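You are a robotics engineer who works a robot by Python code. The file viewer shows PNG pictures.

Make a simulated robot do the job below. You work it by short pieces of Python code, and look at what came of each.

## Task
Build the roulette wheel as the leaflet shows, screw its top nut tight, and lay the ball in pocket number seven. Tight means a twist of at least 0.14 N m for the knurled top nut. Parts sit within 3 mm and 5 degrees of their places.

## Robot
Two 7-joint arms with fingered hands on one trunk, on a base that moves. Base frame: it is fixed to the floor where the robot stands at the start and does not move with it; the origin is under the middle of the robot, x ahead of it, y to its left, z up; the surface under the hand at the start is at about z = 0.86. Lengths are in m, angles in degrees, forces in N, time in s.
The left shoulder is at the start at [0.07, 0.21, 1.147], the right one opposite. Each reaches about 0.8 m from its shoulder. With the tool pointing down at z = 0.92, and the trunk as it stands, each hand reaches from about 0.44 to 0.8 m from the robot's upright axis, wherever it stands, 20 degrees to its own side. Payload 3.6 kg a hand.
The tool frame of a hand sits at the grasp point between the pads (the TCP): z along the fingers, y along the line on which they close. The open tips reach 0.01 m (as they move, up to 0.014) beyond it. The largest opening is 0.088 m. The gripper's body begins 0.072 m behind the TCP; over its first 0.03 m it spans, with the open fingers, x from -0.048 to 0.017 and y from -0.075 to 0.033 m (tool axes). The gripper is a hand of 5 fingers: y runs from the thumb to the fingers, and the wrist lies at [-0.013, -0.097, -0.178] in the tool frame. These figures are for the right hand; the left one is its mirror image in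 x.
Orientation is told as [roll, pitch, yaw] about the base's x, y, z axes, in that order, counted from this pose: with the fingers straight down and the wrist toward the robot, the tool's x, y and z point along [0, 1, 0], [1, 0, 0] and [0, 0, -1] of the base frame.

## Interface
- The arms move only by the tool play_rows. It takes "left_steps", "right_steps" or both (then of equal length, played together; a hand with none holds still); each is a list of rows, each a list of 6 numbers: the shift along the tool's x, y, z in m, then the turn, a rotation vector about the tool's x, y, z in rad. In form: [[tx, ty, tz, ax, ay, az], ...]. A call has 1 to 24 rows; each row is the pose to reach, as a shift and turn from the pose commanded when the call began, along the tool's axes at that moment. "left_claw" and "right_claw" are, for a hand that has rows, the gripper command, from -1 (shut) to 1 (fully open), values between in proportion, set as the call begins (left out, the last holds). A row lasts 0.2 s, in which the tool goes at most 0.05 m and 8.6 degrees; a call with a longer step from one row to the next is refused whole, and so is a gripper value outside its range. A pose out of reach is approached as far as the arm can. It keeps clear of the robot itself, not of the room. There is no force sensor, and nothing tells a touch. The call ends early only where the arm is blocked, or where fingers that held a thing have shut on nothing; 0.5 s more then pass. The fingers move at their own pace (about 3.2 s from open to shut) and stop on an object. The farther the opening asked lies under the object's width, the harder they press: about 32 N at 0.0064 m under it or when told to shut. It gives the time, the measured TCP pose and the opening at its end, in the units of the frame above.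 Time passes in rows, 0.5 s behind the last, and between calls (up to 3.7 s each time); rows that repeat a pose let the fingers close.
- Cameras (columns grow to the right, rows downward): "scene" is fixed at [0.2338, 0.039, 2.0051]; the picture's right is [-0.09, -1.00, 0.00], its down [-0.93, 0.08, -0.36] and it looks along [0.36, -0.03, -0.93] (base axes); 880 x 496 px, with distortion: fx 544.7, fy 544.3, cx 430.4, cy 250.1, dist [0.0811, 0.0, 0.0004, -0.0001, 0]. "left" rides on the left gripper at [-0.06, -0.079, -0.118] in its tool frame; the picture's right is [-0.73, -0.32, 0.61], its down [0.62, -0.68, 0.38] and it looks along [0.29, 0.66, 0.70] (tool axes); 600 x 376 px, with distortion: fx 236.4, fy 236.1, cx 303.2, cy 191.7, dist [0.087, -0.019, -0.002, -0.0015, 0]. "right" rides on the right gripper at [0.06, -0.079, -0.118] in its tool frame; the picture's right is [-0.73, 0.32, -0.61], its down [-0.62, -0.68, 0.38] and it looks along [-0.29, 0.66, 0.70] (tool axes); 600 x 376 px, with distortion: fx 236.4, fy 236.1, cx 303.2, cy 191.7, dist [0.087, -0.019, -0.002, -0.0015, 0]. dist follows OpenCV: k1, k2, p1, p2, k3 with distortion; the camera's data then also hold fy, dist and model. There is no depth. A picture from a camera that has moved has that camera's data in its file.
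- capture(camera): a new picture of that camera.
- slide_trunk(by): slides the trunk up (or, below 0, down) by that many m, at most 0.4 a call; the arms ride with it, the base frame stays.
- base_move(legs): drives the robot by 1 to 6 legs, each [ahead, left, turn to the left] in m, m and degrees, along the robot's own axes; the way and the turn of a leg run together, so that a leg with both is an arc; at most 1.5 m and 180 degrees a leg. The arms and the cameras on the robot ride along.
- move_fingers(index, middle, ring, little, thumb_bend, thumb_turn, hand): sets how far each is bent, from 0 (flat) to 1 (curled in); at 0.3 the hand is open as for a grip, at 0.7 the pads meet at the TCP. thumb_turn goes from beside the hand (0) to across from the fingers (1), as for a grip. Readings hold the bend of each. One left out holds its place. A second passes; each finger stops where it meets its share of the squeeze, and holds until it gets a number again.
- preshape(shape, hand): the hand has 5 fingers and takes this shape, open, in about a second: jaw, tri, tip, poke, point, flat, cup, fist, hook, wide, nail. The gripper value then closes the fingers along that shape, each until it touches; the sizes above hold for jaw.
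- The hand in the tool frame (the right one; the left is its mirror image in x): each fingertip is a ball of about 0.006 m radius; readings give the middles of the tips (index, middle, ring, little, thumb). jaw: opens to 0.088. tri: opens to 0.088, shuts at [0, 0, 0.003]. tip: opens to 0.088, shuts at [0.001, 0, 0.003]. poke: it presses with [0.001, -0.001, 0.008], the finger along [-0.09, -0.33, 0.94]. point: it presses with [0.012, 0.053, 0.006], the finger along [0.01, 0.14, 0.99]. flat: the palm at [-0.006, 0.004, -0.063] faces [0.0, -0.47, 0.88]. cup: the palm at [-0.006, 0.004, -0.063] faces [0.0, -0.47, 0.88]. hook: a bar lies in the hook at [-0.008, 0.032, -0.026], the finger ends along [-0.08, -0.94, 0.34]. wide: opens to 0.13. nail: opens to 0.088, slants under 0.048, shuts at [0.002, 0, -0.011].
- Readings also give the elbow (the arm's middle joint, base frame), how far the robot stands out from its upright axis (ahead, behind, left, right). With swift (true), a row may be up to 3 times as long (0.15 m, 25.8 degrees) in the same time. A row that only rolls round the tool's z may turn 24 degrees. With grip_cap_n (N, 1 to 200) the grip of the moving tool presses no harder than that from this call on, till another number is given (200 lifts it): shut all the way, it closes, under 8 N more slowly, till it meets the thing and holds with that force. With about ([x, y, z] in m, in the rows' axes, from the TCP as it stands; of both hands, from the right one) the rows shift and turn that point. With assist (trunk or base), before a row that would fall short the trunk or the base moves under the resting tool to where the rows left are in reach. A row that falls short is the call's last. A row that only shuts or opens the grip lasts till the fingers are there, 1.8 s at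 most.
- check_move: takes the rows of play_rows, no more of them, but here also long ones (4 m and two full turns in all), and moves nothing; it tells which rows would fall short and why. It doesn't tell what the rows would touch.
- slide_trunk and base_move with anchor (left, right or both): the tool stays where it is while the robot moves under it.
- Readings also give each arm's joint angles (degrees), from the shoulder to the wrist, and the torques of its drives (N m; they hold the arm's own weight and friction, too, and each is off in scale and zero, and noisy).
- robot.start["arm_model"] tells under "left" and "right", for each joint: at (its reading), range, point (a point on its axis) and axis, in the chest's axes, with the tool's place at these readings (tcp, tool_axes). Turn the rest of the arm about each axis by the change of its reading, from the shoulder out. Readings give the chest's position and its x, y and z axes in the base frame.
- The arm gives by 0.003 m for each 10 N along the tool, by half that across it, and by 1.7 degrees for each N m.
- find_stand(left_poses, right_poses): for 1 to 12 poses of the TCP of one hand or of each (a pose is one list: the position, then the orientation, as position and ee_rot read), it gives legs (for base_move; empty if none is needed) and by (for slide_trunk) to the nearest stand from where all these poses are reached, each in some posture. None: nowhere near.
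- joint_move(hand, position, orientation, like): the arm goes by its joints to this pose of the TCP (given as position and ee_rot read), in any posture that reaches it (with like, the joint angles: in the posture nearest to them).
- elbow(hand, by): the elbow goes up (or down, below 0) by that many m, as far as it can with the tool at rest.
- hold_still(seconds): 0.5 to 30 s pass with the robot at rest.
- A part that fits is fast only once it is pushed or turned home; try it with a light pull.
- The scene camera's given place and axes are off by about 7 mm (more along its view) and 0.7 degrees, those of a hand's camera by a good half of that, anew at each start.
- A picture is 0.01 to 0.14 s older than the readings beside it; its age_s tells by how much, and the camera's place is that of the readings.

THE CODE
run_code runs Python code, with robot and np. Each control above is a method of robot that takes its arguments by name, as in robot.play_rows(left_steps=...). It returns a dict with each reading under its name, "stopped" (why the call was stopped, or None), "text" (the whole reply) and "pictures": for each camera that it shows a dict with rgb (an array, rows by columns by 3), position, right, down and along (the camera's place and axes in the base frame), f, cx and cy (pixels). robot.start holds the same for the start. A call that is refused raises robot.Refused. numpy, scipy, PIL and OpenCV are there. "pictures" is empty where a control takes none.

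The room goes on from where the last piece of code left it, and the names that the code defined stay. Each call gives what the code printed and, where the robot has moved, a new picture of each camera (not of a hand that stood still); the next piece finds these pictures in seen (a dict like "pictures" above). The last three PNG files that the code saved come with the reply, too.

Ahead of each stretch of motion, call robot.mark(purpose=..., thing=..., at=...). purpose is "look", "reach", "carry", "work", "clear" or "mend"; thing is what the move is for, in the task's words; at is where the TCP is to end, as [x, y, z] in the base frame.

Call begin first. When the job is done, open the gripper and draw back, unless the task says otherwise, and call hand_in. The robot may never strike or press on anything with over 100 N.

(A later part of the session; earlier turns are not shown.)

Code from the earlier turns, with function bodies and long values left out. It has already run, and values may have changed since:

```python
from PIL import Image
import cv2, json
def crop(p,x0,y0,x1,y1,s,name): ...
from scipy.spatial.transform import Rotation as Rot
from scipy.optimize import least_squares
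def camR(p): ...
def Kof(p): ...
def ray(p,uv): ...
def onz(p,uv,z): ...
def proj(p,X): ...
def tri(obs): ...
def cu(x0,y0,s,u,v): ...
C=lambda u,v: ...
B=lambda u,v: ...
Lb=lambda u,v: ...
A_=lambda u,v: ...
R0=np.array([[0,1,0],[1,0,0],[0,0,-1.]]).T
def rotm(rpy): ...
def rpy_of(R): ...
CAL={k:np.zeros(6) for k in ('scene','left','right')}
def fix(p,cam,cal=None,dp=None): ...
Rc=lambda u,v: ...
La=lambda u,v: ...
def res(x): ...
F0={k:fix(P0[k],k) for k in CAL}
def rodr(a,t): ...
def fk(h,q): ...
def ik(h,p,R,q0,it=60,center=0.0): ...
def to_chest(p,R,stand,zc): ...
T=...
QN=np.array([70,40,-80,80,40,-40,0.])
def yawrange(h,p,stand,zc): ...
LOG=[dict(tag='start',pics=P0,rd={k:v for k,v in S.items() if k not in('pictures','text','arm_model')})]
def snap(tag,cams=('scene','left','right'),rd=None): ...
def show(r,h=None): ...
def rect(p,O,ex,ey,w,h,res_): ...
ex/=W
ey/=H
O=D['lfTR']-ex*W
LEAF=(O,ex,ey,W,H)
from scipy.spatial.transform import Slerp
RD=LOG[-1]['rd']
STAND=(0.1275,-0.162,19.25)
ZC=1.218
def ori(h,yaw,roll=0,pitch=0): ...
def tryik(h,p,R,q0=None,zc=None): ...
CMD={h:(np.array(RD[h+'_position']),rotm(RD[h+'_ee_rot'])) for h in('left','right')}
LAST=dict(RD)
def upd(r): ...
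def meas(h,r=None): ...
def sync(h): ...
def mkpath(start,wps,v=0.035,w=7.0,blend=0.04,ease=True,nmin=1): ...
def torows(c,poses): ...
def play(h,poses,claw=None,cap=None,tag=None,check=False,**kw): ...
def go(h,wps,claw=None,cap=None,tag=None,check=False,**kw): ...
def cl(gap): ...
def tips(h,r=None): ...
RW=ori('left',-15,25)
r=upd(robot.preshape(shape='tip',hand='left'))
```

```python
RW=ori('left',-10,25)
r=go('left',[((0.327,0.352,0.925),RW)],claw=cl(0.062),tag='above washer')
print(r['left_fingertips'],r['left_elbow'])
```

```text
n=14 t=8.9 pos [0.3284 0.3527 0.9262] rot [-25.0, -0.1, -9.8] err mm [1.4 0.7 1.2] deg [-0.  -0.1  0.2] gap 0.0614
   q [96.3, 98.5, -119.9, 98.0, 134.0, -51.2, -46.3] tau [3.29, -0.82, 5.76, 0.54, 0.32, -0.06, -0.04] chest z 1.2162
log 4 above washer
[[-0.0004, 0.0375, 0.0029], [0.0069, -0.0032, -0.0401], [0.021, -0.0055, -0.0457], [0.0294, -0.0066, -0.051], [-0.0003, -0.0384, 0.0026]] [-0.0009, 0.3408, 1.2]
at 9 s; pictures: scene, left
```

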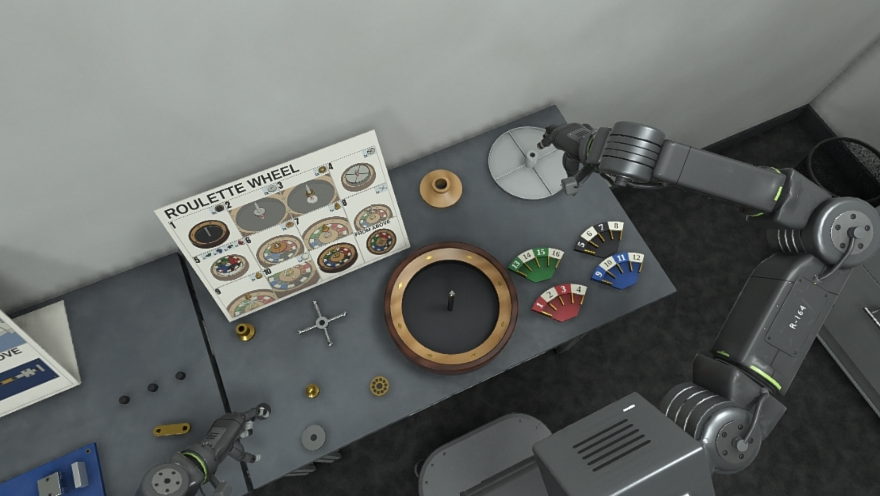

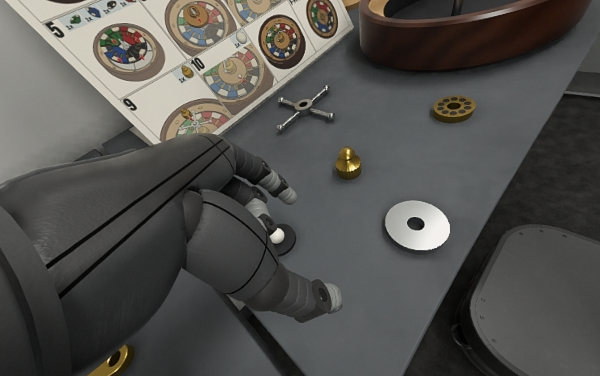

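```python
L4=LOG[4]['pics']
crop(L4['left'],250,70,490,290,5,'a.png')
Image.fromarray(rect(fix(L4['scene'],'scene'),*LEAF,0.0003)).save('b.png')
Image.fromarray(rect(fix(L4['left'],'left'),*LEAF,0.0003)).save('c.png')
print(onz(F0['scene'],(314,437),0.864),onz(fix(L4['left'],'left'),(416,223.5),0.864))
```

```text
[0.3194 0.2683 0.864 ] [0.3192 0.2672 0.864 ]
at 9 s; pictures: a.png, b.png, c.png
```

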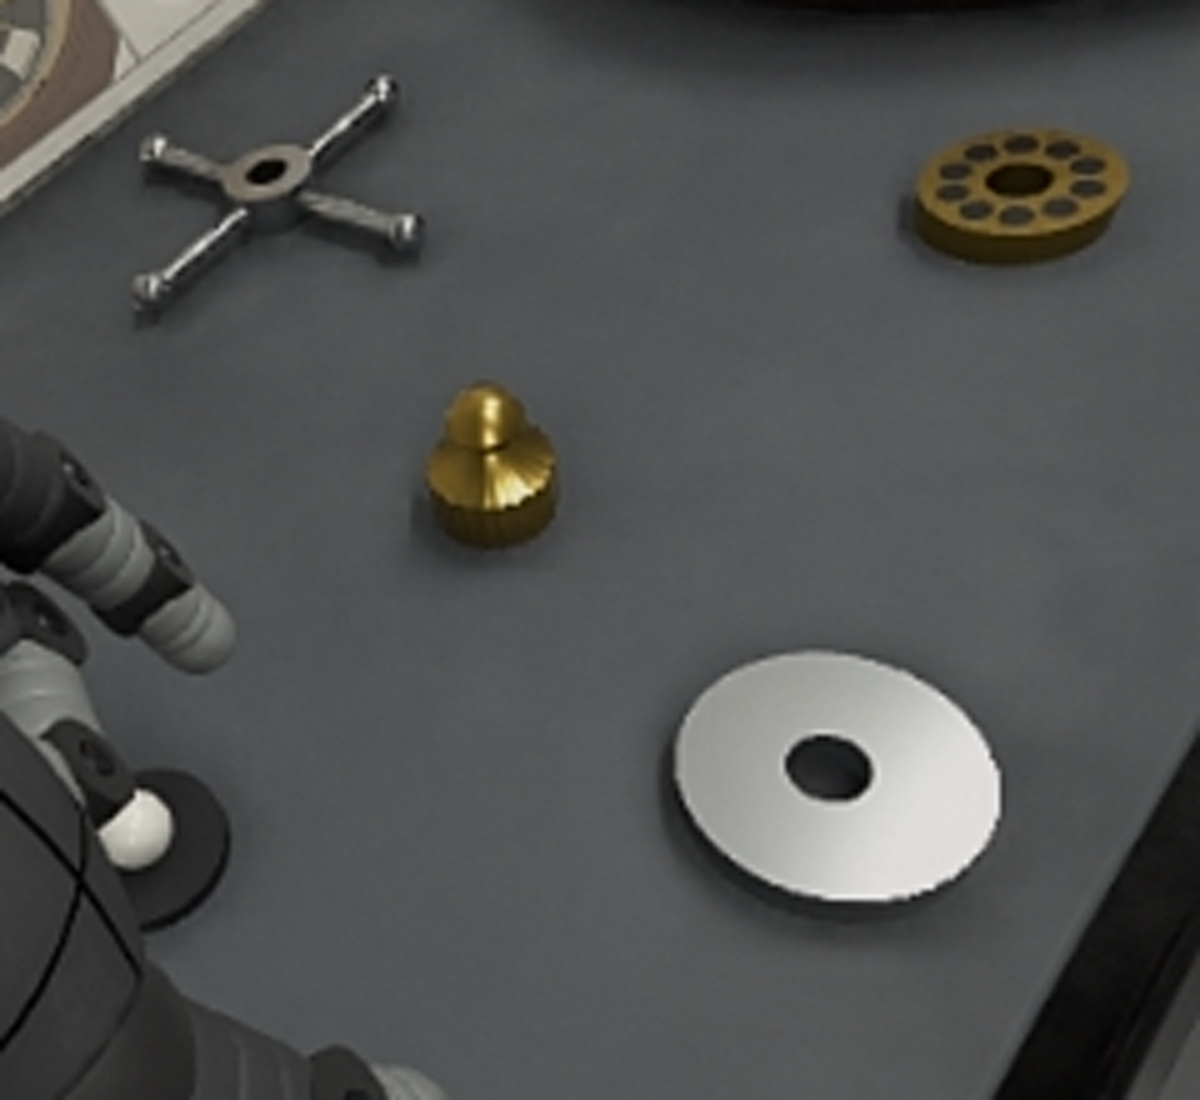

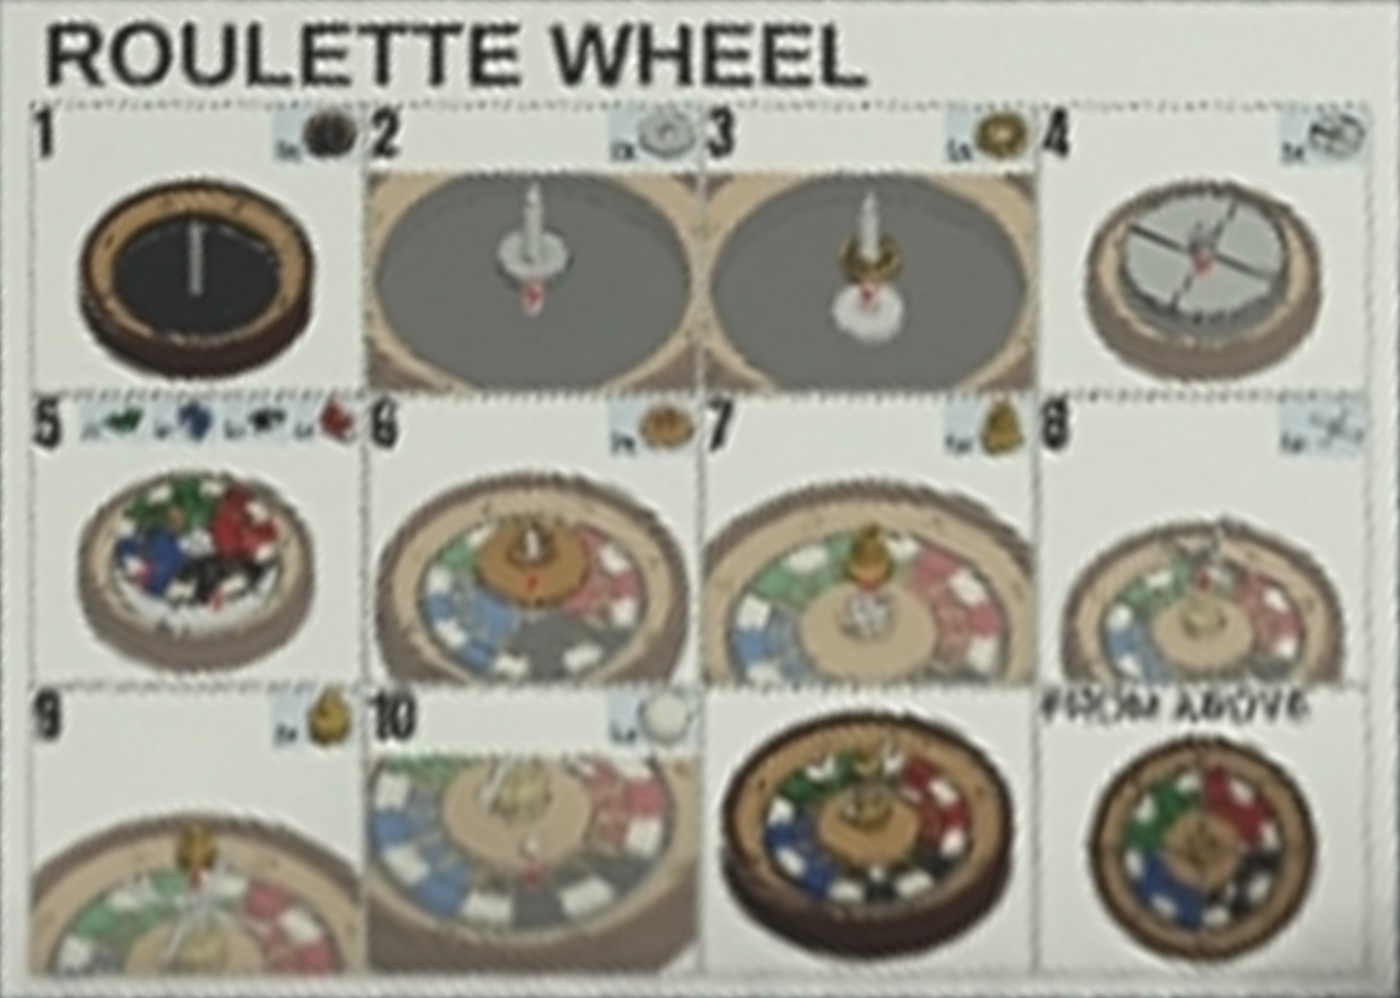

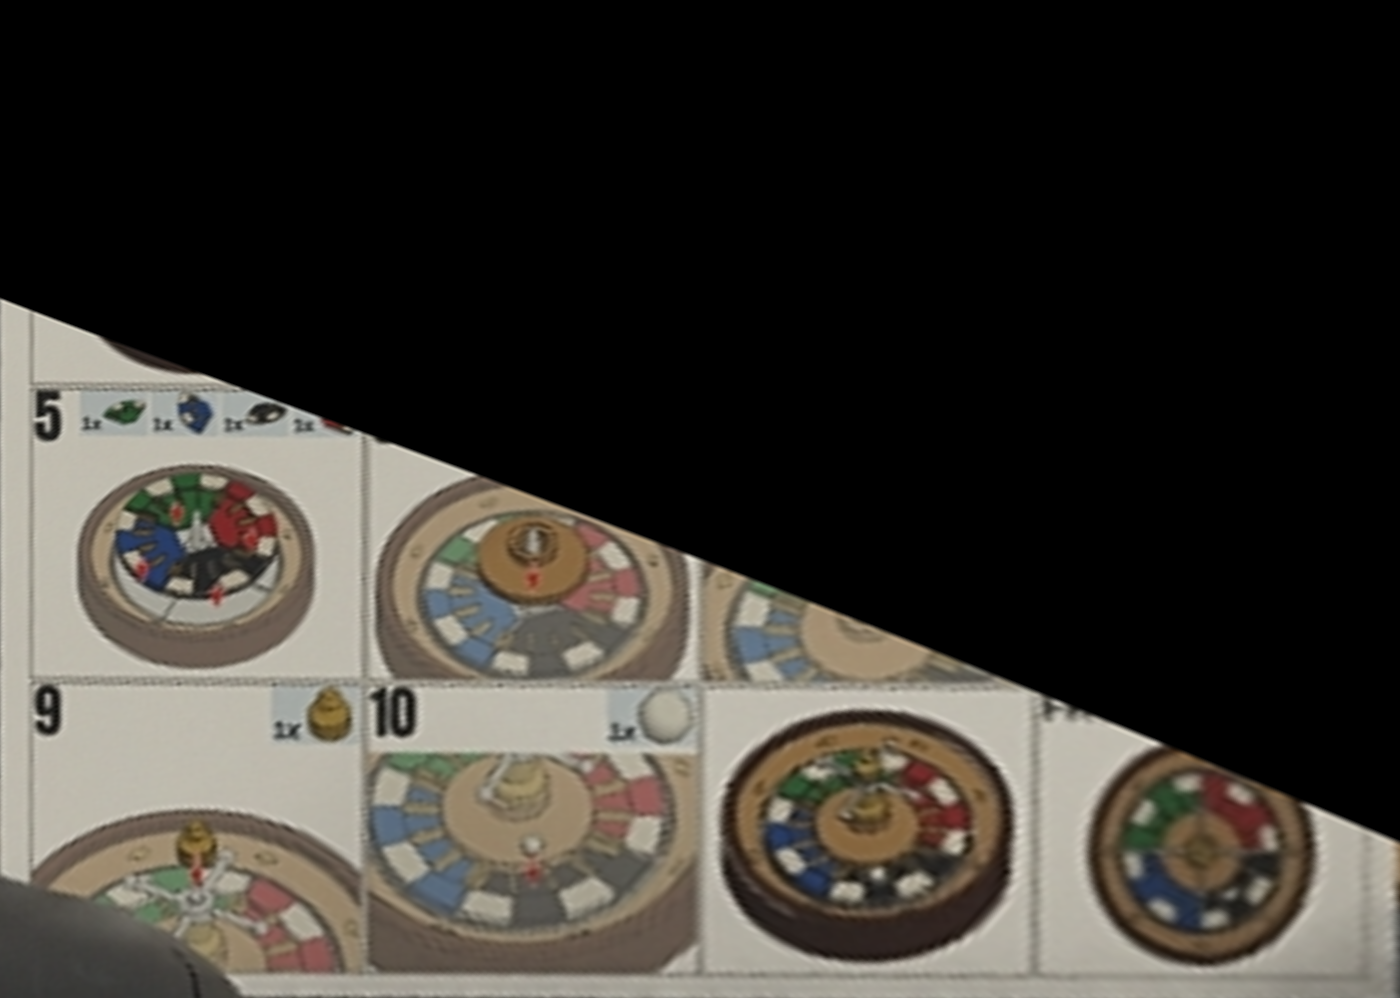

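```python
from scipy.ndimage import map_coordinates, gaussian_filter1d
import scipy.sparse as sp
def pic(i,c): return LOG[i]['pics'][c]
DP={}   # per-picture pose noise corrections
def cam(i,c):
    p=fix(pic(i,c),c)
    if (i%len(LOG),c) in DP: p=fix(p,'x',{'x':DP[(i%len(LOG),c)]})
    return p
def rectf(p,ctr,ex,ey,half,res_):
    xs=np.arange(-half,half+1)*res_
    G=ctr+xs[None,:,None]*ex+xs[:,None,None]*ey
    Xc=(G.reshape(-1,3)-p['position'])@camR(p)
    if Xc[:,2].min()<0.02 or np.abs(Xc[:,:2]/Xc[:,2:]).max()>1.4: return None
    uv=proj(p,G.reshape(-1,3)).reshape(len(xs),len(xs),2).astype(np.float32)
    hh,ww=p['rgb'].shape[:2]
    if uv.min()<1 or uv[...,0].max()>ww-2 or uv[...,1].max()>hh-2: return None
    return cv2.remap(p['rgb'].astype(np.float32),uv[...,0],uv[...,1],cv2.INTER_CUBIC)
def match(pa,pb,ctr,ex,ey,half=26,srch=12,res_=0.0006,blur=1.5,thr=0.9):
    a=rectf(pa,ctr,ex,ey,half,res_); b=rectf(pb,ctr,ex,ey,half+srch,res_)
    if a is None or b is None: return None
    a=cv2.GaussianBlur(a,(0,0),blur); b=cv2.GaussianBlur(b,(0,0),blur)
    m=cv2.matchTemplate(b,a,cv2.TM_CCOEFF_NORMED); y,x=np.unravel_index(m.argmax(),m.shape)
    if m[y,x]<thr or min(x,y)<1 or max(x,y)>2*srch-1: return None
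    g=np.array([m[y,x+1]-m[y,x-1],m[y+1,x]-m[y-1,x]])/2
    hxy=(m[y+1,x+1]+m[y-1,x-1]-m[y+1,x-1]-m[y-1,x+1])/4
    Hh=np.array([[m[y,x+1]+m[y,x-1]-2*m[y,x],hxy],[hxy,m[y+1,x]+m[y-1,x]-2*m[y,x]]])
    ev=np.linalg.eigvalsh(-Hh)
    if ev[0]<0.004 or ev[0]<0.2*ev[1]: return None
    d=-np.linalg.solve(Hh,g)
    return proj(pb,ctr+((x-srch+d[0])*ex+(y-srch+d[1])*ey)*res_)
PT={};OBS={};GRP={}
eyo=ey-ex*(ey@ex); eyo/=np.linalg.norm(eyo)
def addpt(n,X,grp,e1,e2,ref=(4,'scene')):
    PT[n]=np.array(X,float); GRP[n]=(grp,e1,e2,ref); OBS[n]={ref:proj(cam(*ref),X)}
for a in np.arange(0.02,0.41,0.025):
    for b in np.arange(0.018,0.29,0.025): addpt('L%.3f_%.3f'%(a,b),O+a*ex+b*ey,'leaf',ex,eyo)
EX,EY=np.array([1.,0,0]),np.array([0,1.,0])
Sc=lambda u,v:cu(495,205,7,u,v)
for k,uv in enumerate([(145,415),(222,355),(322,328),(425,340),(312,700),(383,628),(480,588),(587,592),(604,277),(660,202),(742,155),(848,147),(727,485),(792,410),(886,370),(990,368)]):
    addpt('S%d'%k,onz(cam(4,'scene'),Sc(*uv),0.874),'sect',EX,EY)
def addview(i,c,grps=('leaf','sect')):
    n0=0; pb=cam(i,c)
    for n in PT:
        g,e1,e2,ref=GRP[n]
        if g not in grps or ref==(i,c): continue
        pa=cam(*ref); d=ray(pa,OBS[n][ref]); nn=np.cross(e1,e2); X=pa['position']+d*((PT[n]-pa['position'])@nn)/(d@nn)
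        uv=match(pa,pb,X,e1,e2,half=26 if g=='leaf' else 14,thr=0.9 if g=='leaf' else 0.85)
        if uv is not None: OBS[n][(i,c)]=uv;n0+=1
        else: OBS[n].pop((i,c),None)
    print('view',i,c,n0)
for v in [(0,'left'),(1,'left'),(2,'left'),(3,'left'),(4,'left'),(0,'right'),(1,'right'),(2,'right')]: addview(*v)
def edges(p,pts3,tang3,rng=3.0,thr=6,pol=None,wv=None):
    """subpixel edges along the normals of a projected curve; pol=+1: brighter along the normal"""
    uv=proj(p,pts3); t=proj(p,pts3+1e-4*tang3)-uv; t/=np.linalg.norm(t,axis=1)[:,None]; nrm=np.c_[-t[:,1],t[:,0]]
    Xc=(pts3-p['position'])@camR(p)
    hh,ww=p['rgb'].shape[:2]; ss=np.arange(-rng-1.5,rng+1.51,0.125); out=[];idx=[]
    im=p['rgb'].astype(float)
    ok=(Xc[:,2]>0.02)&(np.abs(Xc[:,:2]/Xc[:,2:]).max(1)<1.4)&(uv.min(1)>rng+2)&(uv[:,0]<ww-rng-3)&(uv[:,1]<hh-rng-3)
    Q=uv[:,None,:]+ss[None,:,None]*nrm[:,None,:]
    V=np.stack([map_coordinates(im[...,ch],[Q[...,1],Q[...,0]],order=1,mode='nearest') for ch in range(3)],-1)
    G=gaussian_filter1d(V,4,axis=1,order=1,mode='nearest')*8
    g=np.linalg.norm(G,axis=2)/1.732 if pol is None else pol*(G@(np.ones(3)/3 if wv is None else np.array(wv)))
    for i in np.where(ok)[0]:
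        gi=g[i,12:-12]; j=gi.argmax()
        if gi[j]<thr or j==0 or j==len(gi)-1: continue
        j+=12; w=np.maximum(g[i,j-8:j+9]-0.5*g[i,j],0)
        out.append(uv[i]+nrm[i]*(w@ss[j-8:j+9])/w.sum()); idx.append(i)
    return np.array(out).reshape(-1,2),np.array(idx,int)
def circ(c,r,n=72,a0=0,a1=360,R=None):
    a=np.radians(np.linspace(a0,a1,n,endpoint=False)); P=np.c_[np.cos(a),np.sin(a),0*a]; Tn=np.c_[-np.sin(a),np.cos(a),0*a]
    if R is not None: P=P@R.T;Tn=Tn@R.T
    return np.array(c)+r*P,Tn
def draw(p,box,s_,name,curves=(),dots=(),gain=1.0):
    x0,y0,x1,y1=[int(v) for v in box]; hh,ww=p['rgb'].shape[:2]; x0=max(x0,0);y0=max(y0,0);x1=min(x1,ww);y1=min(y1,hh)
    im=cv2.resize(np.clip(p['rgb'][y0:y1,x0:x1]*float(gain),0,255).astype(np.uint8),None,fx=s_,fy=s_,interpolation=cv2.INTER_CUBIC)
    f=lambda uv:np.round(((np.array(uv).reshape(-1,2)-[x0,y0]+.5)*s_-.5)).astype(int)
    cols=[(255,0,0),(0,255,0),(0,200,255),(255,0,255),(255,255,0)]
    for k,cv_ in enumerate(curves):
        for q in f(proj(p,np.array(cv_).reshape(-1,3))):
            if np.abs(q).max()<1e4: cv2.circle(im,tuple(int(v) for v in q),1,cols[k%5],-1)
    for d in dots:
        for q in f(d): cv2.circle(im,tuple(int(v) for v in q),2,(0,255,255),-1)
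    if name: Image.fromarray(im).save(name)
    return im
def around(p,X,hw): 
    u=proj(p,X); return (u[0]-hw,u[1]-hw,u[0]+hw,u[1]+hw)
# initial circles
print(onz(F0['scene'],[C(128,785),C(516,785),C(322,601),C(322,975)],0.903))
print(onz(F0['scene'],[C(199,315),C(370,315),C(284,237),C(284,392)],0.865))
print(onz(F0['scene'],[C(472,211),C(811,211),C(640,65),C(640,356)],0.868))
print(onz(cam(4,'left'),[cu(250,70,5,*x) for x in[(675,760),(1001,795),(785,765),(873,770),(830,650),(850,902)]],0.865))
print(onz(cam(4,'left'),[cu(250,70,5,*x) for x in[(916,190),(1130,172),(986,181),(1054,178),(1020,179)]],0.868))
```

```text
view 0 left 65
view 1 left 75
view 2 left 88
view 3 left 91
view 4 left 38
view 0 right 11
view 1 right 9
view 2 right 19
[[ 0.5574  0.0759  0.903 ]
 [ 0.5383 -0.1267  0.903 ]
 [ 0.6504 -0.0366  0.903 ]
 [ 0.4489 -0.0149  0.903 ]]
[[ 0.8514  0.014   0.865 ]
 [ 0.8416 -0.0866  0.865 ]
 [ 0.8989 -0.0413  0.865 ]
 [ 0.7962 -0.031   0.865 ]]
[[ 0.9039 -0.1552  0.868 ]
 [ 0.8835 -0.3559  0.868 ]
 [ 0.9956 -0.271   0.868 ]
 [ 0.7979 -0.2399  0.868 ]]
[[0.3348 0.2857 0.865 ]
 [0.3015 0.2522 0.865 ]
 [0.3237 0.2727 0.865 ]
 [0.3152 0.263  0.865 ]
 [0.3364 0.2507 0.865 ]
 [0.3008 0.2825 0.865 ]]
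[[0.4169 0.149  0.868 ]
 [0.3897 0.1209 0.868 ]
 [0.4084 0.1385 0.868 ]
 [0.3991 0.1304 0.868 ]
 [0.4038 0.1343 0.868 ]]
at 9 s; pictures: none, as the robot has not moved
```

```python
# circles: name -> (xy key, z key, r key)
PAR=dict(bowl_x=0.5497,bowl_y=-0.0257,trk_z=0.903,trk_r=0.1015,cone_x=0.847,cone_y=-0.036,coneh_z=0.892,coneh_r=0.0135,
 wash_x=0.3187,wash_y=0.2678,wash_z=0.865,wash_r=0.024,washh_r=0.0065,bear_x=0.4037,bear_y=0.1345,bear_z=0.868,bear_r=0.02,bearh_r=0.0065,
 rot_x=0.896,rot_y=-0.2555,rot_z=0.868,rot_r=0.1,leaf_a=0,leaf_b=0,leaf_c=0,sect_z=0.874)
CIR=dict(trk=('bowl','trk','trk'),wash=('wash','wash','wash'),washh=('wash','wash','washh'),bear=('bear','bear','bear'),bearh=('bear','bear','bearh'),coneh=('cone','coneh','coneh'))
def cpar(n,P=None):
    P=P or PAR; a,b,c=CIR[n]; return np.array([P[a+'_x'],P[a+'_y'],P[b+'_z']]),P[c+'_r']
EOBS={}
def cres(p,uv,c,r):
    X=onz(p,uv,c[2]); d=X-c; d/=np.linalg.norm(d,axis=1)[:,None]; Y=c+r*d
    u0=proj(p,Y); t=proj(p,Y+1e-4*np.c_[-d[:,1],d[:,0],0*d[:,0]])-u0; t/=np.linalg.norm(t,axis=1)[:,None]
    return ((uv-u0)*np.c_[-t[:,1],t[:,0]]).sum(1)
def addcirc(n,i,c,pol,N=48,rng=3,thr=6,a0=0,a1=360,wv=None):
    p=cam(i,c); ctr,r=cpar(n); uv,idx=edges(p,*circ(ctr,r,N,a0,a1),rng=rng,thr=thr,pol=pol,wv=wv)
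    if len(uv)>5:
        EOBS[(n,i,c)]=uv; e=cres(p,uv,ctr,r); print(n,i,c,len(uv),'mean %.2f sd %.2f'%(e.mean(),e.std()))
for v in [(4,'scene'),(0,'left'),(1,'left'),(2,'left'),(3,'left'),(0,'right'),(1,'right'),(2,'right')]:
    addcirc('trk',*v,+1,N=90,rng=4,thr=15); addcirc('coneh',*v,+1,N=16,rng=2.5,thr=10)
addcirc('wash',4,'left',-1); addcirc('washh',4,'left',+1,N=20); addcirc('washh',4,'scene',+1,N=12,rng=2,thr=4)
addcirc('bear',4,'left',-1,rng=2,wv=(.5,.5,0)); addcirc('bearh',4,'left',+1,N=16,rng=2); addcirc('bear',4,'scene',-1,rng=2,wv=(1,0,-1),N=30)
addcirc('wash',4,'scene',-1,rng=2,thr=2,N=30)
PRI={}
def bundle(verbose=True,sp_=0.0004,sr=0.07):
    views=sorted({v for n in OBS for v in OBS[n]}|{k[1:] for k in EOBS}); hv=[v for v in views if v[1]!='scene']
    pk=list(PAR); ns=[n for n in PT if len(OBS[n])>1]
    nl=np.cross(ex,eyo)
    byv={v:[(j,OBS[n][v]) for j,n in enumerate(ns) if v in OBS[n]] for v in views}
    byv={v:(np.array([a for a,b in l]),np.array([b for a,b in l])) for v,l in byv.items() if l}
    grp=np.array([GRP[n][0] for n in ns])
    def unpack(x):
        cal={k:x[6*i:6*i+6] for i,k in enumerate(('scene','left','right'))}
        dp={v:x[18+6*i:24+6*i] for i,v in enumerate(hv)}; P=dict(zip(pk,x[18+6*len(hv):]))
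        return cal,dp,P
    def f(x,out=False):
        cal,dp,P=unpack(x); F={}
        for v in views:
            p=fix(pic(*v),v[1],cal); F[v]=fix(p,'x',{'x':dp[v]}) if v in dp else p
        Nn=np.zeros((len(ns),3)); Dd=np.zeros(len(ns))
        for g in set(grp):
            if g=='leaf': n_=nl+P['leaf_a']*ex+P['leaf_b']*eyo; Nn[grp==g]=n_; Dd[grp==g]=n_@(O+0.21*ex+0.15*ey)+P['leaf_c']
            else: Nn[grp==g]=[0,0,1]; Dd[grp==g]=P[g+'_z']
        acc=np.zeros((len(ns),3)); wt=np.zeros(len(ns))
        for v,(j,uv) in byv.items():
            d=ray(F[v],uv); o=F[v]['position']; t=(Dd[j]-Nn[j]@o)/(Nn[j]*d).sum(1); w=(F[v]['f']/t)**2
            acc[j]+=(o+d*t[:,None])*w[:,None]; wt[j]+=w
        X=acc/wt[:,None]; r=[]; rep={}
        for v,(j,uv) in byv.items(): e=(proj(F[v],X[j])-uv).ravel(); r.append(e/0.25); rep[v]=e
        for (n,i,c),uv in EOBS.items():
            e=cres(F[(i,c)],uv,*cpar(n,P)); m=np.median(e)*0.7 if len(uv)>10 else 0
            r.append((e-m)/0.3); rep[(n,i,c)]=e
        r=np.concatenate(r); r=np.sign(r)*np.sqrt(2.0*np.log1p(r*r/2.0))
        pr=[cal['scene'][:3]/0.006,cal['scene'][3:]/np.radians(.5)]
        for k in('left','right'): pr+=[cal[k][:3]/0.003,cal[k][3:]/np.radians(.3)]
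        for v in hv: pr+=[dp[v][:3]/sp_,dp[v][3:]/np.radians(sr)]
        pr.append([(P[k]-PAR[k])/0.05 for k in pk]); pr.append([(P[k]-a)/b for k,(a,b) in PRI.items()])
        if out: return X,rep
        return np.concatenate([r]+pr)
    x0=np.concatenate([CAL['scene'],CAL['left'],CAL['right']]+[DP.get(v,np.zeros(6)) for v in hv]+[[PAR[k] for k in pk]])
    so=least_squares(f,x0,x_scale=0.001,max_nfev=15)
    cal,dp,P=unpack(so.x); X,rep=f(so.x,True); CAL.update(cal); DP.update(dp); PAR.update(P)
    for n,Xi in zip(ns,X): PT[n]=Xi
    sd=np.sqrt(np.diag(np.linalg.inv(so.jac.T@so.jac))); sc_,_,sP=unpack(sd)
    for k in cal: print(k,np.round(cal[k][:3]*1000,2),np.round(np.degrees(cal[k][3:]),3),'+-',np.round(sc_[k][:3]*1000,2),np.round(np.degrees(sc_[k][3:]),3))
    print({k:'%.4f+-%.1f'%(P[k],sP[k]*1000) for k in pk})
    if verbose:
        for k,e in rep.items(): print(k,len(e),'%.2f %.2f'%(np.median(e),1.48*np.median(np.abs(e-np.median(e)))),end=' | ')
        print()
        for v in hv: print(v,np.round(dp[v][:3]*1000,2),np.round(np.degrees(dp[v][3:]),2))
import time;t0=time.time();bundle();print(time.time()-t0)
```

```text
trk 4 scene 90 mean 0.56 sd 0.10
coneh 4 scene 16 mean 0.21 sd 0.56
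trk 0 left 45 mean 1.46 sd 0.54
coneh 0 left 16 mean 0.38 sd 0.40
trk 1 left 27 mean 3.10 sd 0.71
coneh 1 left 15 mean 0.32 sd 1.49
trk 2 left 29 mean 2.26 sd 0.69
coneh 2 left 16 mean 0.56 sd 0.46
trk 3 left 29 mean 2.13 sd 0.60
coneh 3 left 16 mean 0.55 sd 0.49
trk 0 right 52 mean 0.82 sd 0.22
coneh 0 right 16 mean 0.13 sd 0.61
trk 1 right 27 mean 1.35 sd 0.88
coneh 1 right 16 mean 0.23 sd 0.83
trk 2 right 30 mean 0.94 sd 0.40
coneh 2 right 16 mean 0.20 sd 0.69
wash 4 left 48 mean -0.62 sd 0.74
washh 4 left 20 mean -0.21 sd 0.70
washh 4 scene 12 mean -0.20 sd 0.69
bear 4 left 30 mean -0.71 sd 0.22
bearh 4 left 16 mean -0.21 sd 0.12
bear 4 scene 30 mean -0.08 sd 0.30
wash 4 scene 30 mean -0.63 sd 0.74
scene [ -3.56  -4.76 -10.95] [0.79  0.009 0.314] +- [2.16 2.12 2.25] [0.104 0.108 0.119]
left [2.34 1.27 4.06] [-0.207 -0.217 -0.329] +- [1.28 1.25 1.3 ] [0.09  0.104 0.118]
right [ 0.32  5.54 -4.28] [ 0.089 -0.043 -0.211] +- [1.47 1.37 1.62] [0.126 0.101 0.112]
{'bowl_x': '0.5489+-1.4', 'bowl_y': '-0.0265+-1.0', 'trk_z': '0.9013+-1.6', 'trk_r': '0.1036+-0.2', 'cone_x': '0.8465+-1.5', 'cone_y': '-0.0365+-1.2', 'coneh_z': '0.8900+-1.6', 'coneh_r': '0.0143+-0.1', 'wash_x': '0.3161+-1.2', 'wash_y': '0.2696+-1.1', 'wash_z': '0.8674+-1.5', 'wash_r': '0.0232+-0.1', 'washh_r': '0.0063+-0.2', 'bear_x': '0.4017+-1.2', 'bear_y': '0.1352+-1.0', 'bear_z': '0.8676+-1.5', 'bear_r': '0.0193+-0.2', 'bearh_r': '0.0063+-0.3', 'rot_x': '0.8960+-50.0', 'rot_y': '-0.2555+-50.0', 'rot_z': '0.8680+-50.0', 'rot_r': '0.1000+-50.0', 'leaf_a': '-0.0077+-2.2', 'leaf_b': '-0.0041+-1.8', 'leaf_c': '-0.0008+-1.1', 'sect_z': '0.8722+-1.7'}
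(0, 'left') 130 -0.00 0.03 | (0, 'right') 22 0.03 0.04 | (1, 'left') 150 -0.00 0.03 | (1, 'right') 18 -0.02 0.03 | (2, 'left') 176 0.00 0.03 | (2, 'right') 38 0.00 0.04 | (3, 'left') 182 0.00 0.02 | (4, 'left') 76 0.00 0.05 | (4, 'scene') 234 -0.01 0.04 | ('trk', 4, 'scene') 90 -0.06 0.08 | ('coneh', 4, 'scene') 16 -0.05 0.14 | ('trk', 0, 'left') 45 0.07 0.11 | ('coneh', 0, 'left') 16 0.04 0.08 | ('trk', 1, 'left') 27 0.15 0.09 | ('coneh', 1, 'left') 15 0.07 0.08 | ('trk', 2, 'left') 29 -0.00 0.10 | ('coneh', 2, 'left') 16 0.07 0.06 | ('trk', 3, 'left') 29 0.02 0.11 | ('coneh', 3, 'left') 16 0.08 0.10 | ('trk', 0, 'right') 52 -0.09 0.08 | ('coneh', 0, 'right') 16 -0.18 0.07 | ('trk', 1, 'right') 27 0.02 0.11 | ('coneh', 1, 'right') 16 -0.13 0.06 | ('trk', 2, 'right') 30 -0.04 0.07 | ('coneh', 2, 'right') 16 -0.15 0.09 | ('wash', 4, 'left') 48 0.03 0.10 | ('washh', 4, 'left') 20 -0.01 0.12 | ('washh', 4, 'scene') 12 0.00 0.07 | ('bear', 4, 'left') 30 -0.12 0.09 | ('bearh', 4, 'left') 16 -0.02 0.10 | ('bear', 4, 'scene') 30 0.33 0.07 | ('wash', 4, 'scene') 30 -0.17 0.12 | 
(0, 'left') [-0.15  0.3   0.3 ] [-0.    0.02  0.01]
(0, 'right') [ 0.2   0.11 -0.39] [ 0.02  0.   -0.02]
(1, 'left') [-0.22 -0.62 -0.64] [ 0.08 -0.   -0.12]
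(1, 'right') [-0.1   0.21  0.07] [-0.05  0.   -0.02]
(2, 'left') [0.18 0.23 0.14] [-0.05 -0.01  0.04]
(2, 'right') [-0.09 -0.22  0.26] [ 0.04 -0.01  0.02]
(3, 'left') [0.22 0.13 0.22] [-0.04 -0.03  0.04]
(4, 'left') [ 0.02 -0.02  0.06] [0.   0.01 0.01]
6.0431153774261475
at 9 s; pictures: none, as the robot has not moved
```

```python
def sph(p,c,r,n=40,a0=0,a1=360):
    d=np.array(c)-p['position']; L=np.linalg.norm(d); d=d/L; e1=np.array(p['right'])-d*(d@p['right']); e1/=np.linalg.norm(e1); e2=np.cross(d,e1)
    return circ(np.array(c)-d*r*r/L,r*np.sqrt(1-r*r/L/L),n,a0,a1,np.c_[e1,e2,d])
p=cam(4,'left'); tp=tips('left',LOG[4]['rd'])
draw(p,(230,150,370,330),7,'a.png',[sph(p,tp[0],0.00625)[0],sph(p,tp[4],0.00625)[0],tp],gain=1.5)
c,r_=cpar('wash')
draw(p,(375,190,460,265),12,'b.png',[circ(c,r_)[0],circ(c-[0,0,0.006],r_)[0],circ(c-[0,0,0.006],0.0065,30)[0]],gain=2.2)
c,r_=cpar('bear')
draw(p,(425,88,485,130),16,'c.png',[circ(c,r_)[0],circ(c-[0,0,0.008],r_)[0]],gain=2)
```

```text
at 9 s; pictures: a.png, b.png, c.png
```

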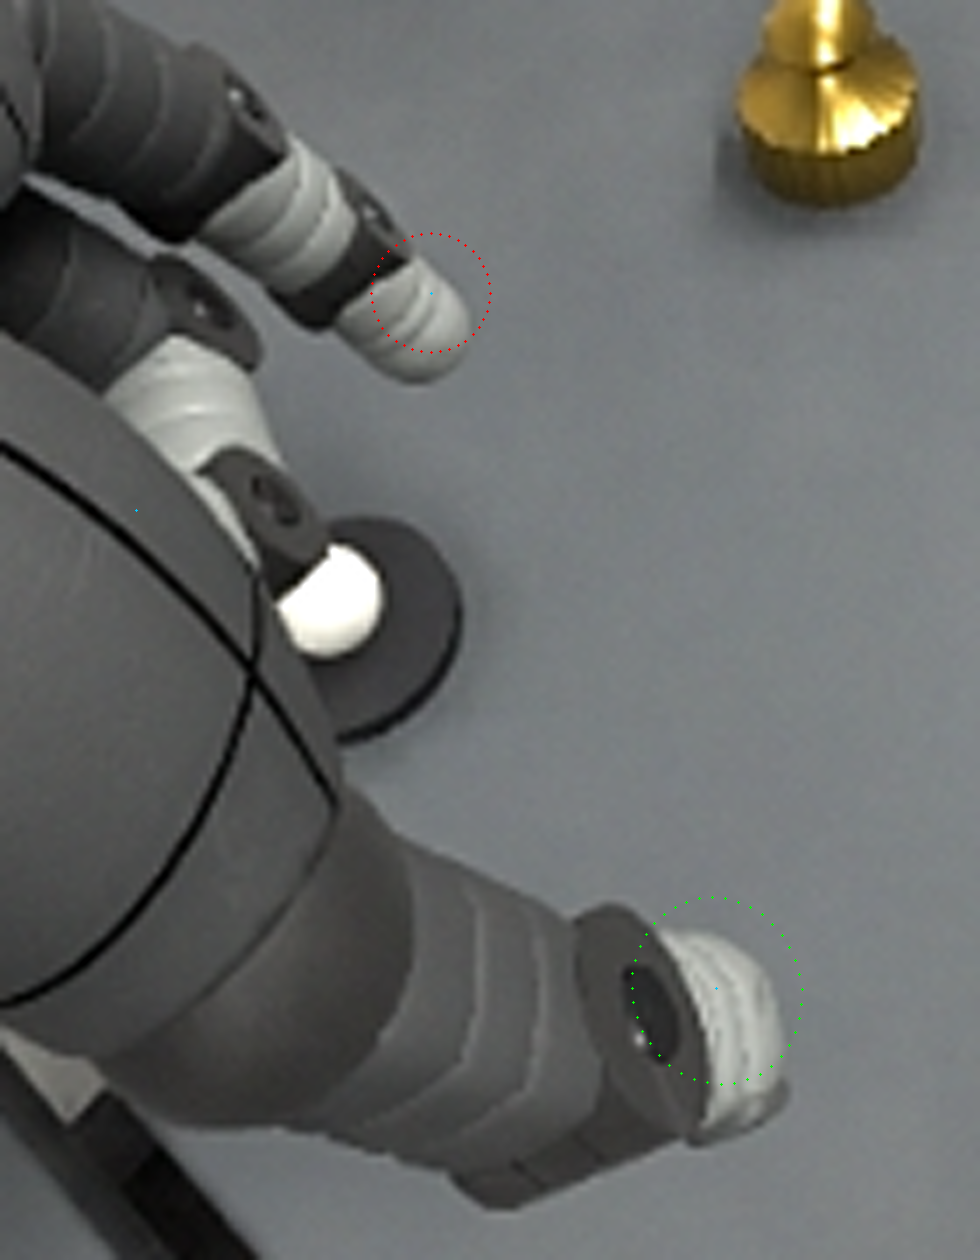

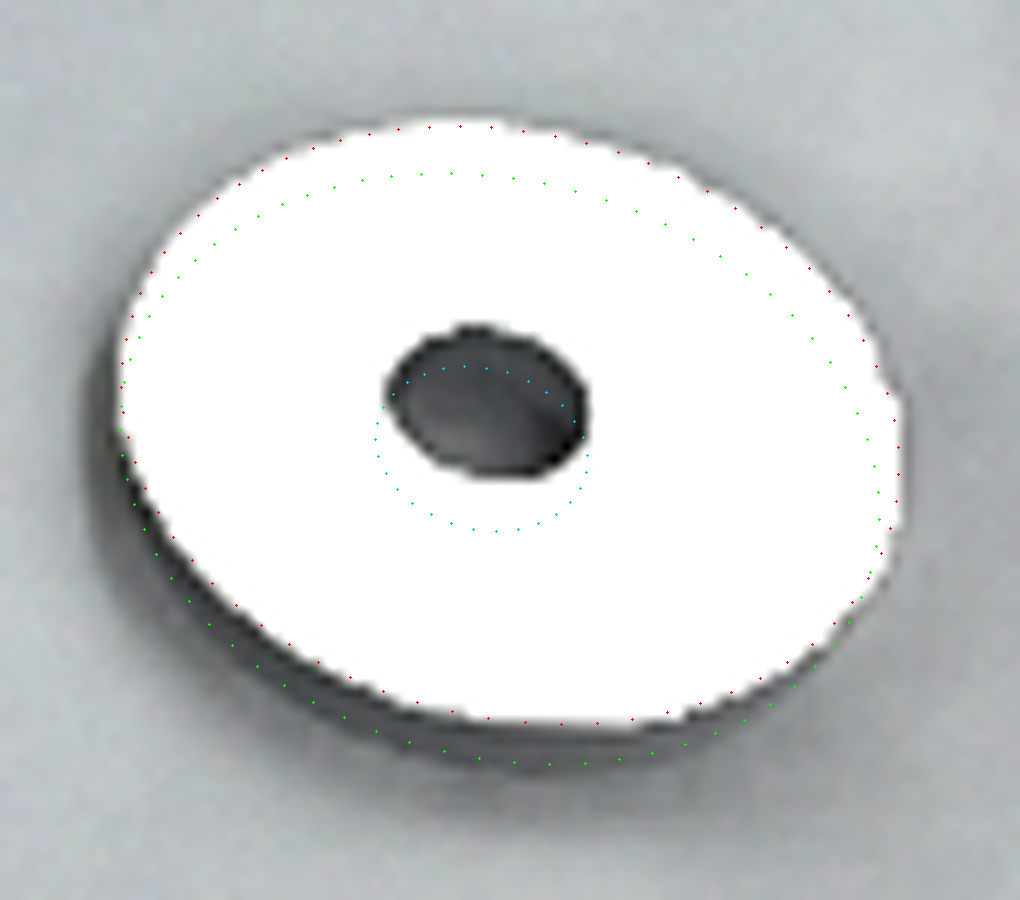

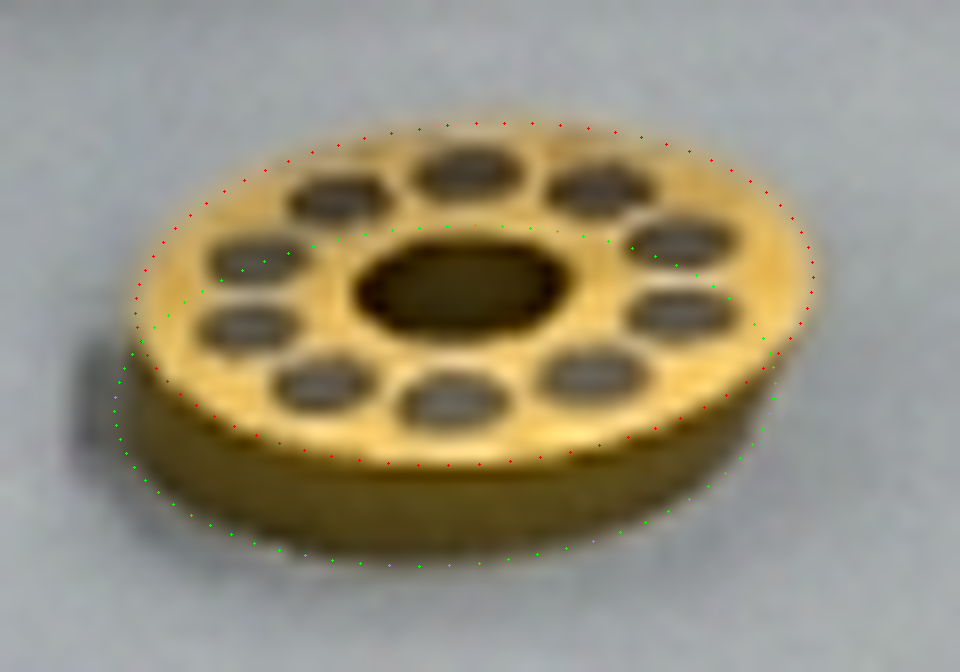

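```python
p=cam(2,'right'); tp=tips('right',LOG[2]['rd'])
draw(p,(235,145,375,335),6,'a.png',[sph(p,tp[0],0.00625)[0],sph(p,tp[4],0.00625)[0],sph(p,tp[1],0.00625)[0],sph(p,tp[2],0.00625)[0]],gain=1.5)
p=cam(2,'left'); tp=tips('left',LOG[2]['rd'])
draw(p,(230,150,370,350),6,'b.png',[sph(p,tp[0],0.00625)[0],sph(p,tp[4],0.00625)[0],sph(p,tp[1],0.00625)[0],sph(p,tp[2],0.00625)[0]],gain=1.5)
p=cam(4,'scene'); tp=tips('left',LOG[4]['rd']); tr=tips('right',LOG[4]['rd'])
a=draw(p,(225,400,280,470),12,None,[sph(p,tp[0],0.00625)[0],sph(p,tp[4],0.00625)[0]],gain=1.8)
b=draw(p,(525,110,580,180),12,None,[sph(p,t,0.00625)[0] for t in tr],gain=1.5)
Image.fromarray(np.hstack([a,b])).save('c.png')
for i,c in[(0,'left'),(2,'left'),(4,'left'),(0,'right'),(2,'right')]:
    pp,RR=meas(c,LOG[i]['rd']); q=pic(i,c); print(RR.T@(q['position']-pp),Rot.from_matrix(RR.T@camR(q)).as_euler('xyz',degrees=True))
```

```text
[-0.0589 -0.0799 -0.1182] [  28.8912  -37.461  -155.8697]
[-0.0589 -0.0781 -0.1179] [  29.0435  -37.1894 -156.0867]
[-0.058  -0.0812 -0.1179] [  28.8947  -37.2897 -155.9388]
[ 0.0606 -0.0775 -0.1188] [ 28.7468  37.3217 155.9269]
[ 0.0614 -0.0786 -0.1199] [ 28.9367  37.4064 156.1162]
at 9 s; pictures: a.png, b.png, c.png
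```

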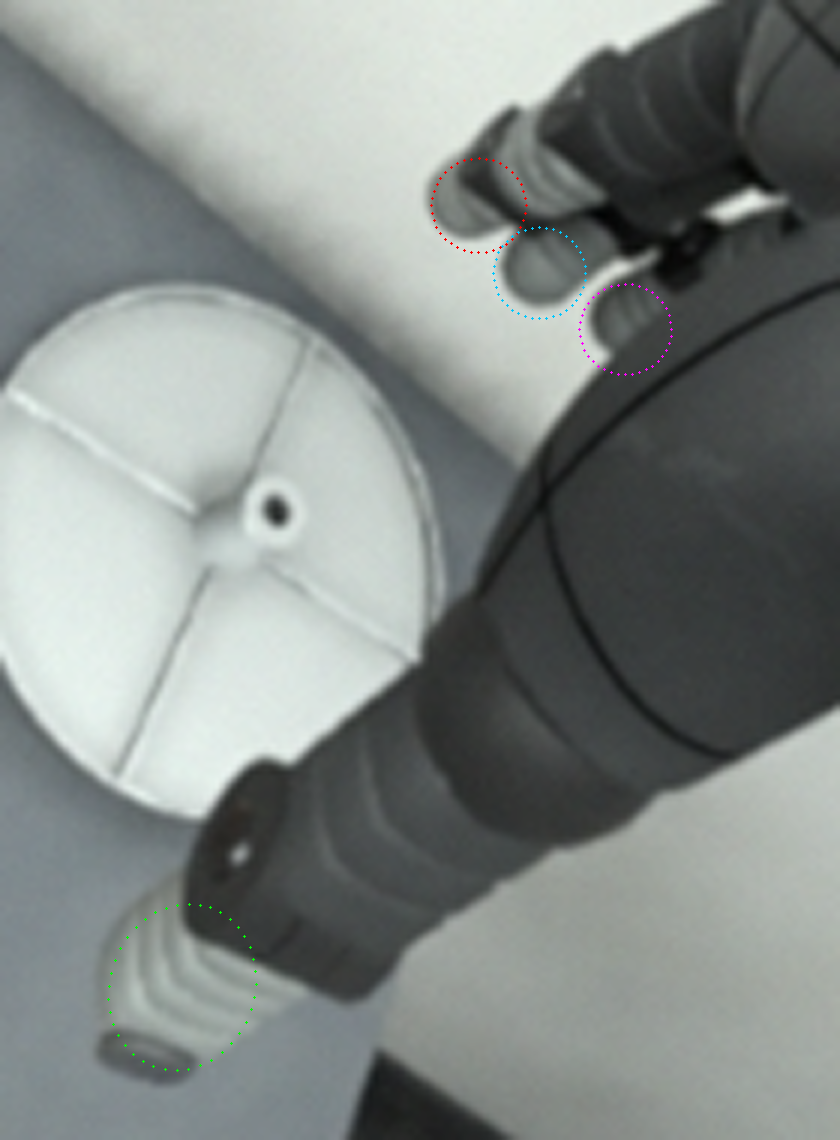

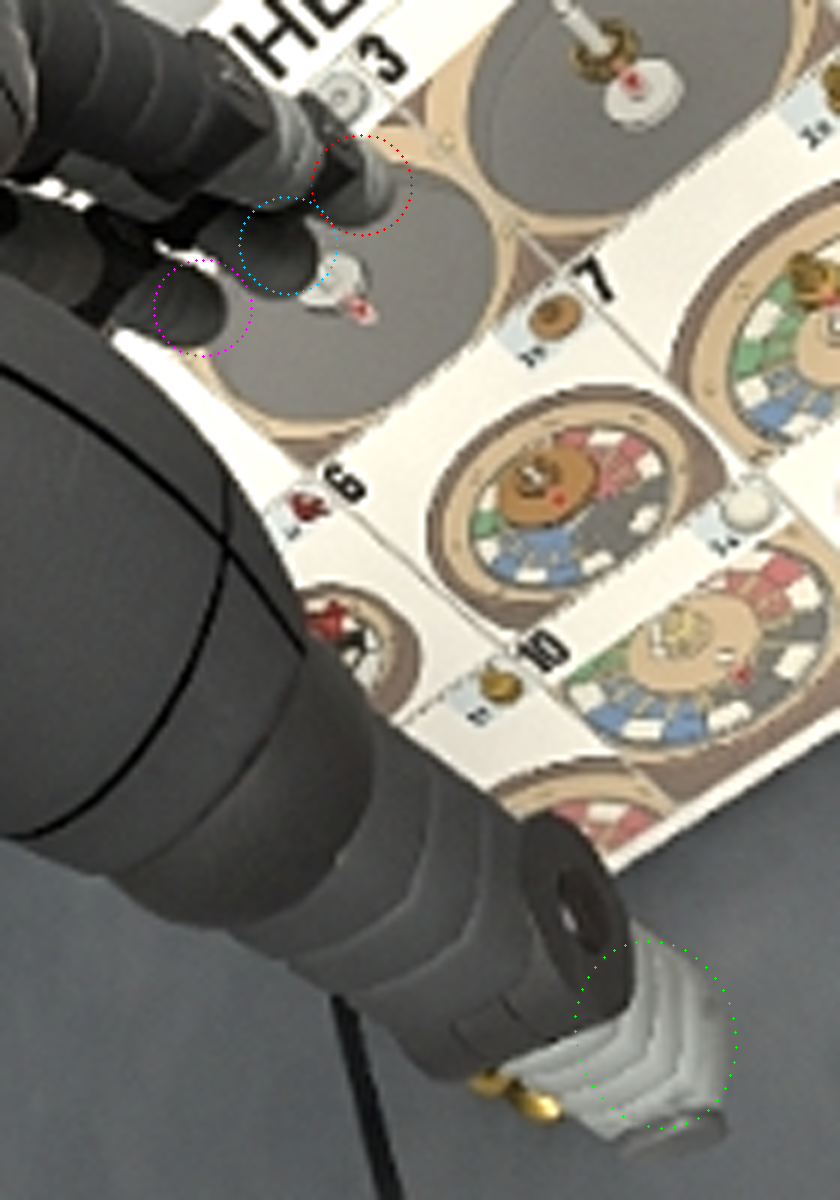

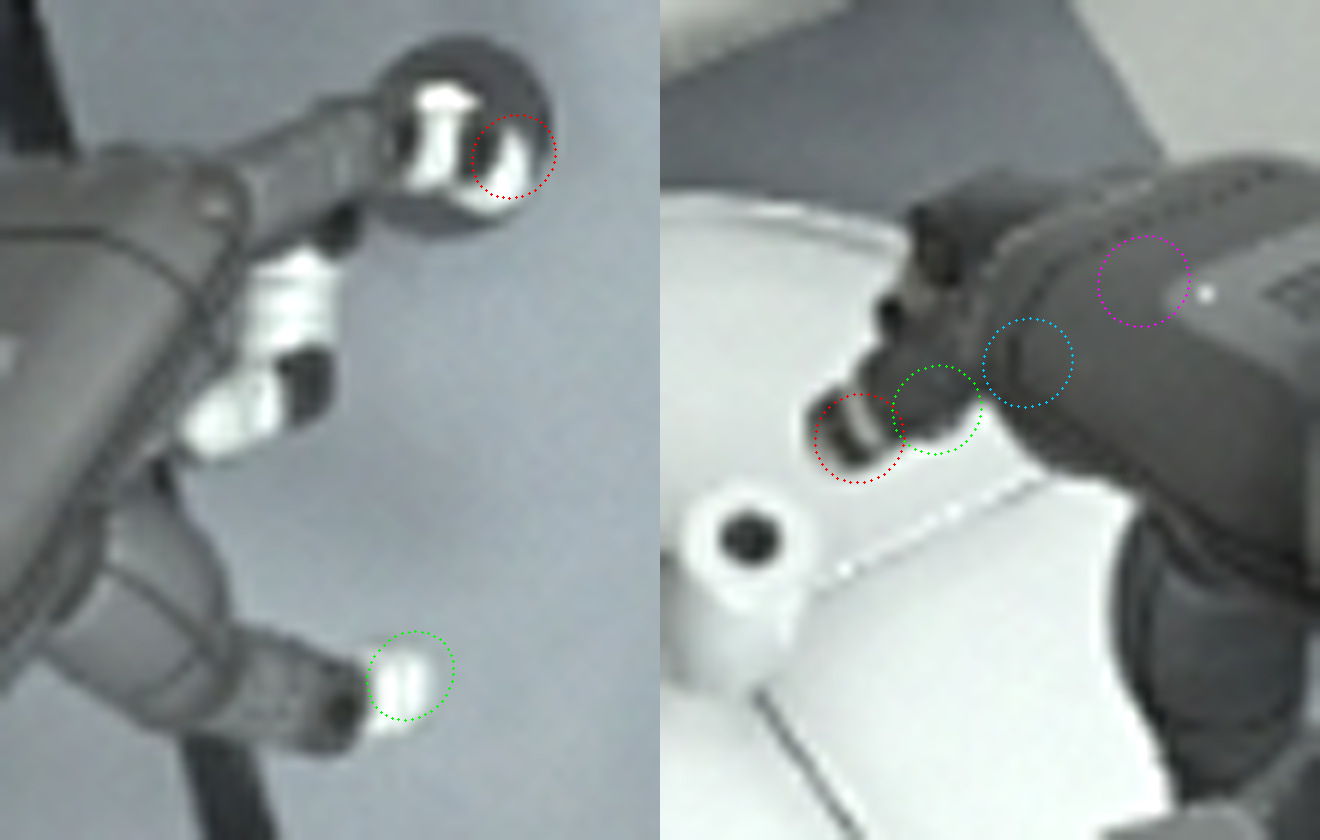

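```python
MNT={'left':(np.array([-0.06,-0.079,-0.118]),Rot.from_euler('xyz',[28.91,-37.33,-155.99],degrees=True).as_matrix()),
     'right':(np.array([0.06,-0.079,-0.118]),Rot.from_euler('xyz',[28.91,37.33,155.99],degrees=True).as_matrix())}
def tool(i,h):
    q=pic(i,h); R=camR(q)@MNT[h][1].T; return np.array(q['position'])-R@MNT[h][0],R
def tipsc(i,h):
    p,R=tool(i,h); return np.array(LOG[i]['rd'][h+'_fingertips'])@R.T+p
for i in range(5):
    p,R=tool(i,'left'); print(i,p,rpy_of(R),LOG[i]['rd']['left_position'],LOG[i]['rd']['left_ee_rot'])
ims=[]
for i,c,box in[(4,'left',(260,170,310,220)),(4,'left',(305,272,355,322)),(2,'left',(250,162,300,212)),(2,'right',(300,155,350,205))]:
    p=cam(i,c); tp=tipsc(i,c); ims.append(draw(p,box,12,None,[sph(p,t,0.0055)[0] for t in tp],gain=1.5))
Image.fromarray(np.vstack([np.hstack(ims[:2]),np.hstack(ims[2:])])).save('a.png')
```

```text
0 [0.5382 0.1804 1.1425] [0.0256 0.0601 0.0912] [0.5389, 0.1792, 1.1422] [-0.1, 0.1, 0.2]
1 [0.5725 0.1858 1.142 ] [ 0.0813  0.1535 19.2632] [0.5738, 0.1846, 1.1435] [0.1, 0.1, 19.3]
2 [0.5741 0.1851 1.2129] [-0.0716  0.16   19.3158] [0.5735, 0.1841, 1.2131] [0.1, 0.2, 19.3]
3 [0.5737 0.1849 1.2135] [-0.0738  0.1199 19.3114] [0.5737, 0.1833, 1.2136] [0.1, 0.1, 19.3]
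4 [0.3265 0.3546 0.9252] [-25.0318  -0.0928  -9.8496] [0.3284, 0.3527, 0.9262] [-25.0, -0.1, -9.8]
at 9 s; pictures: a.png
```

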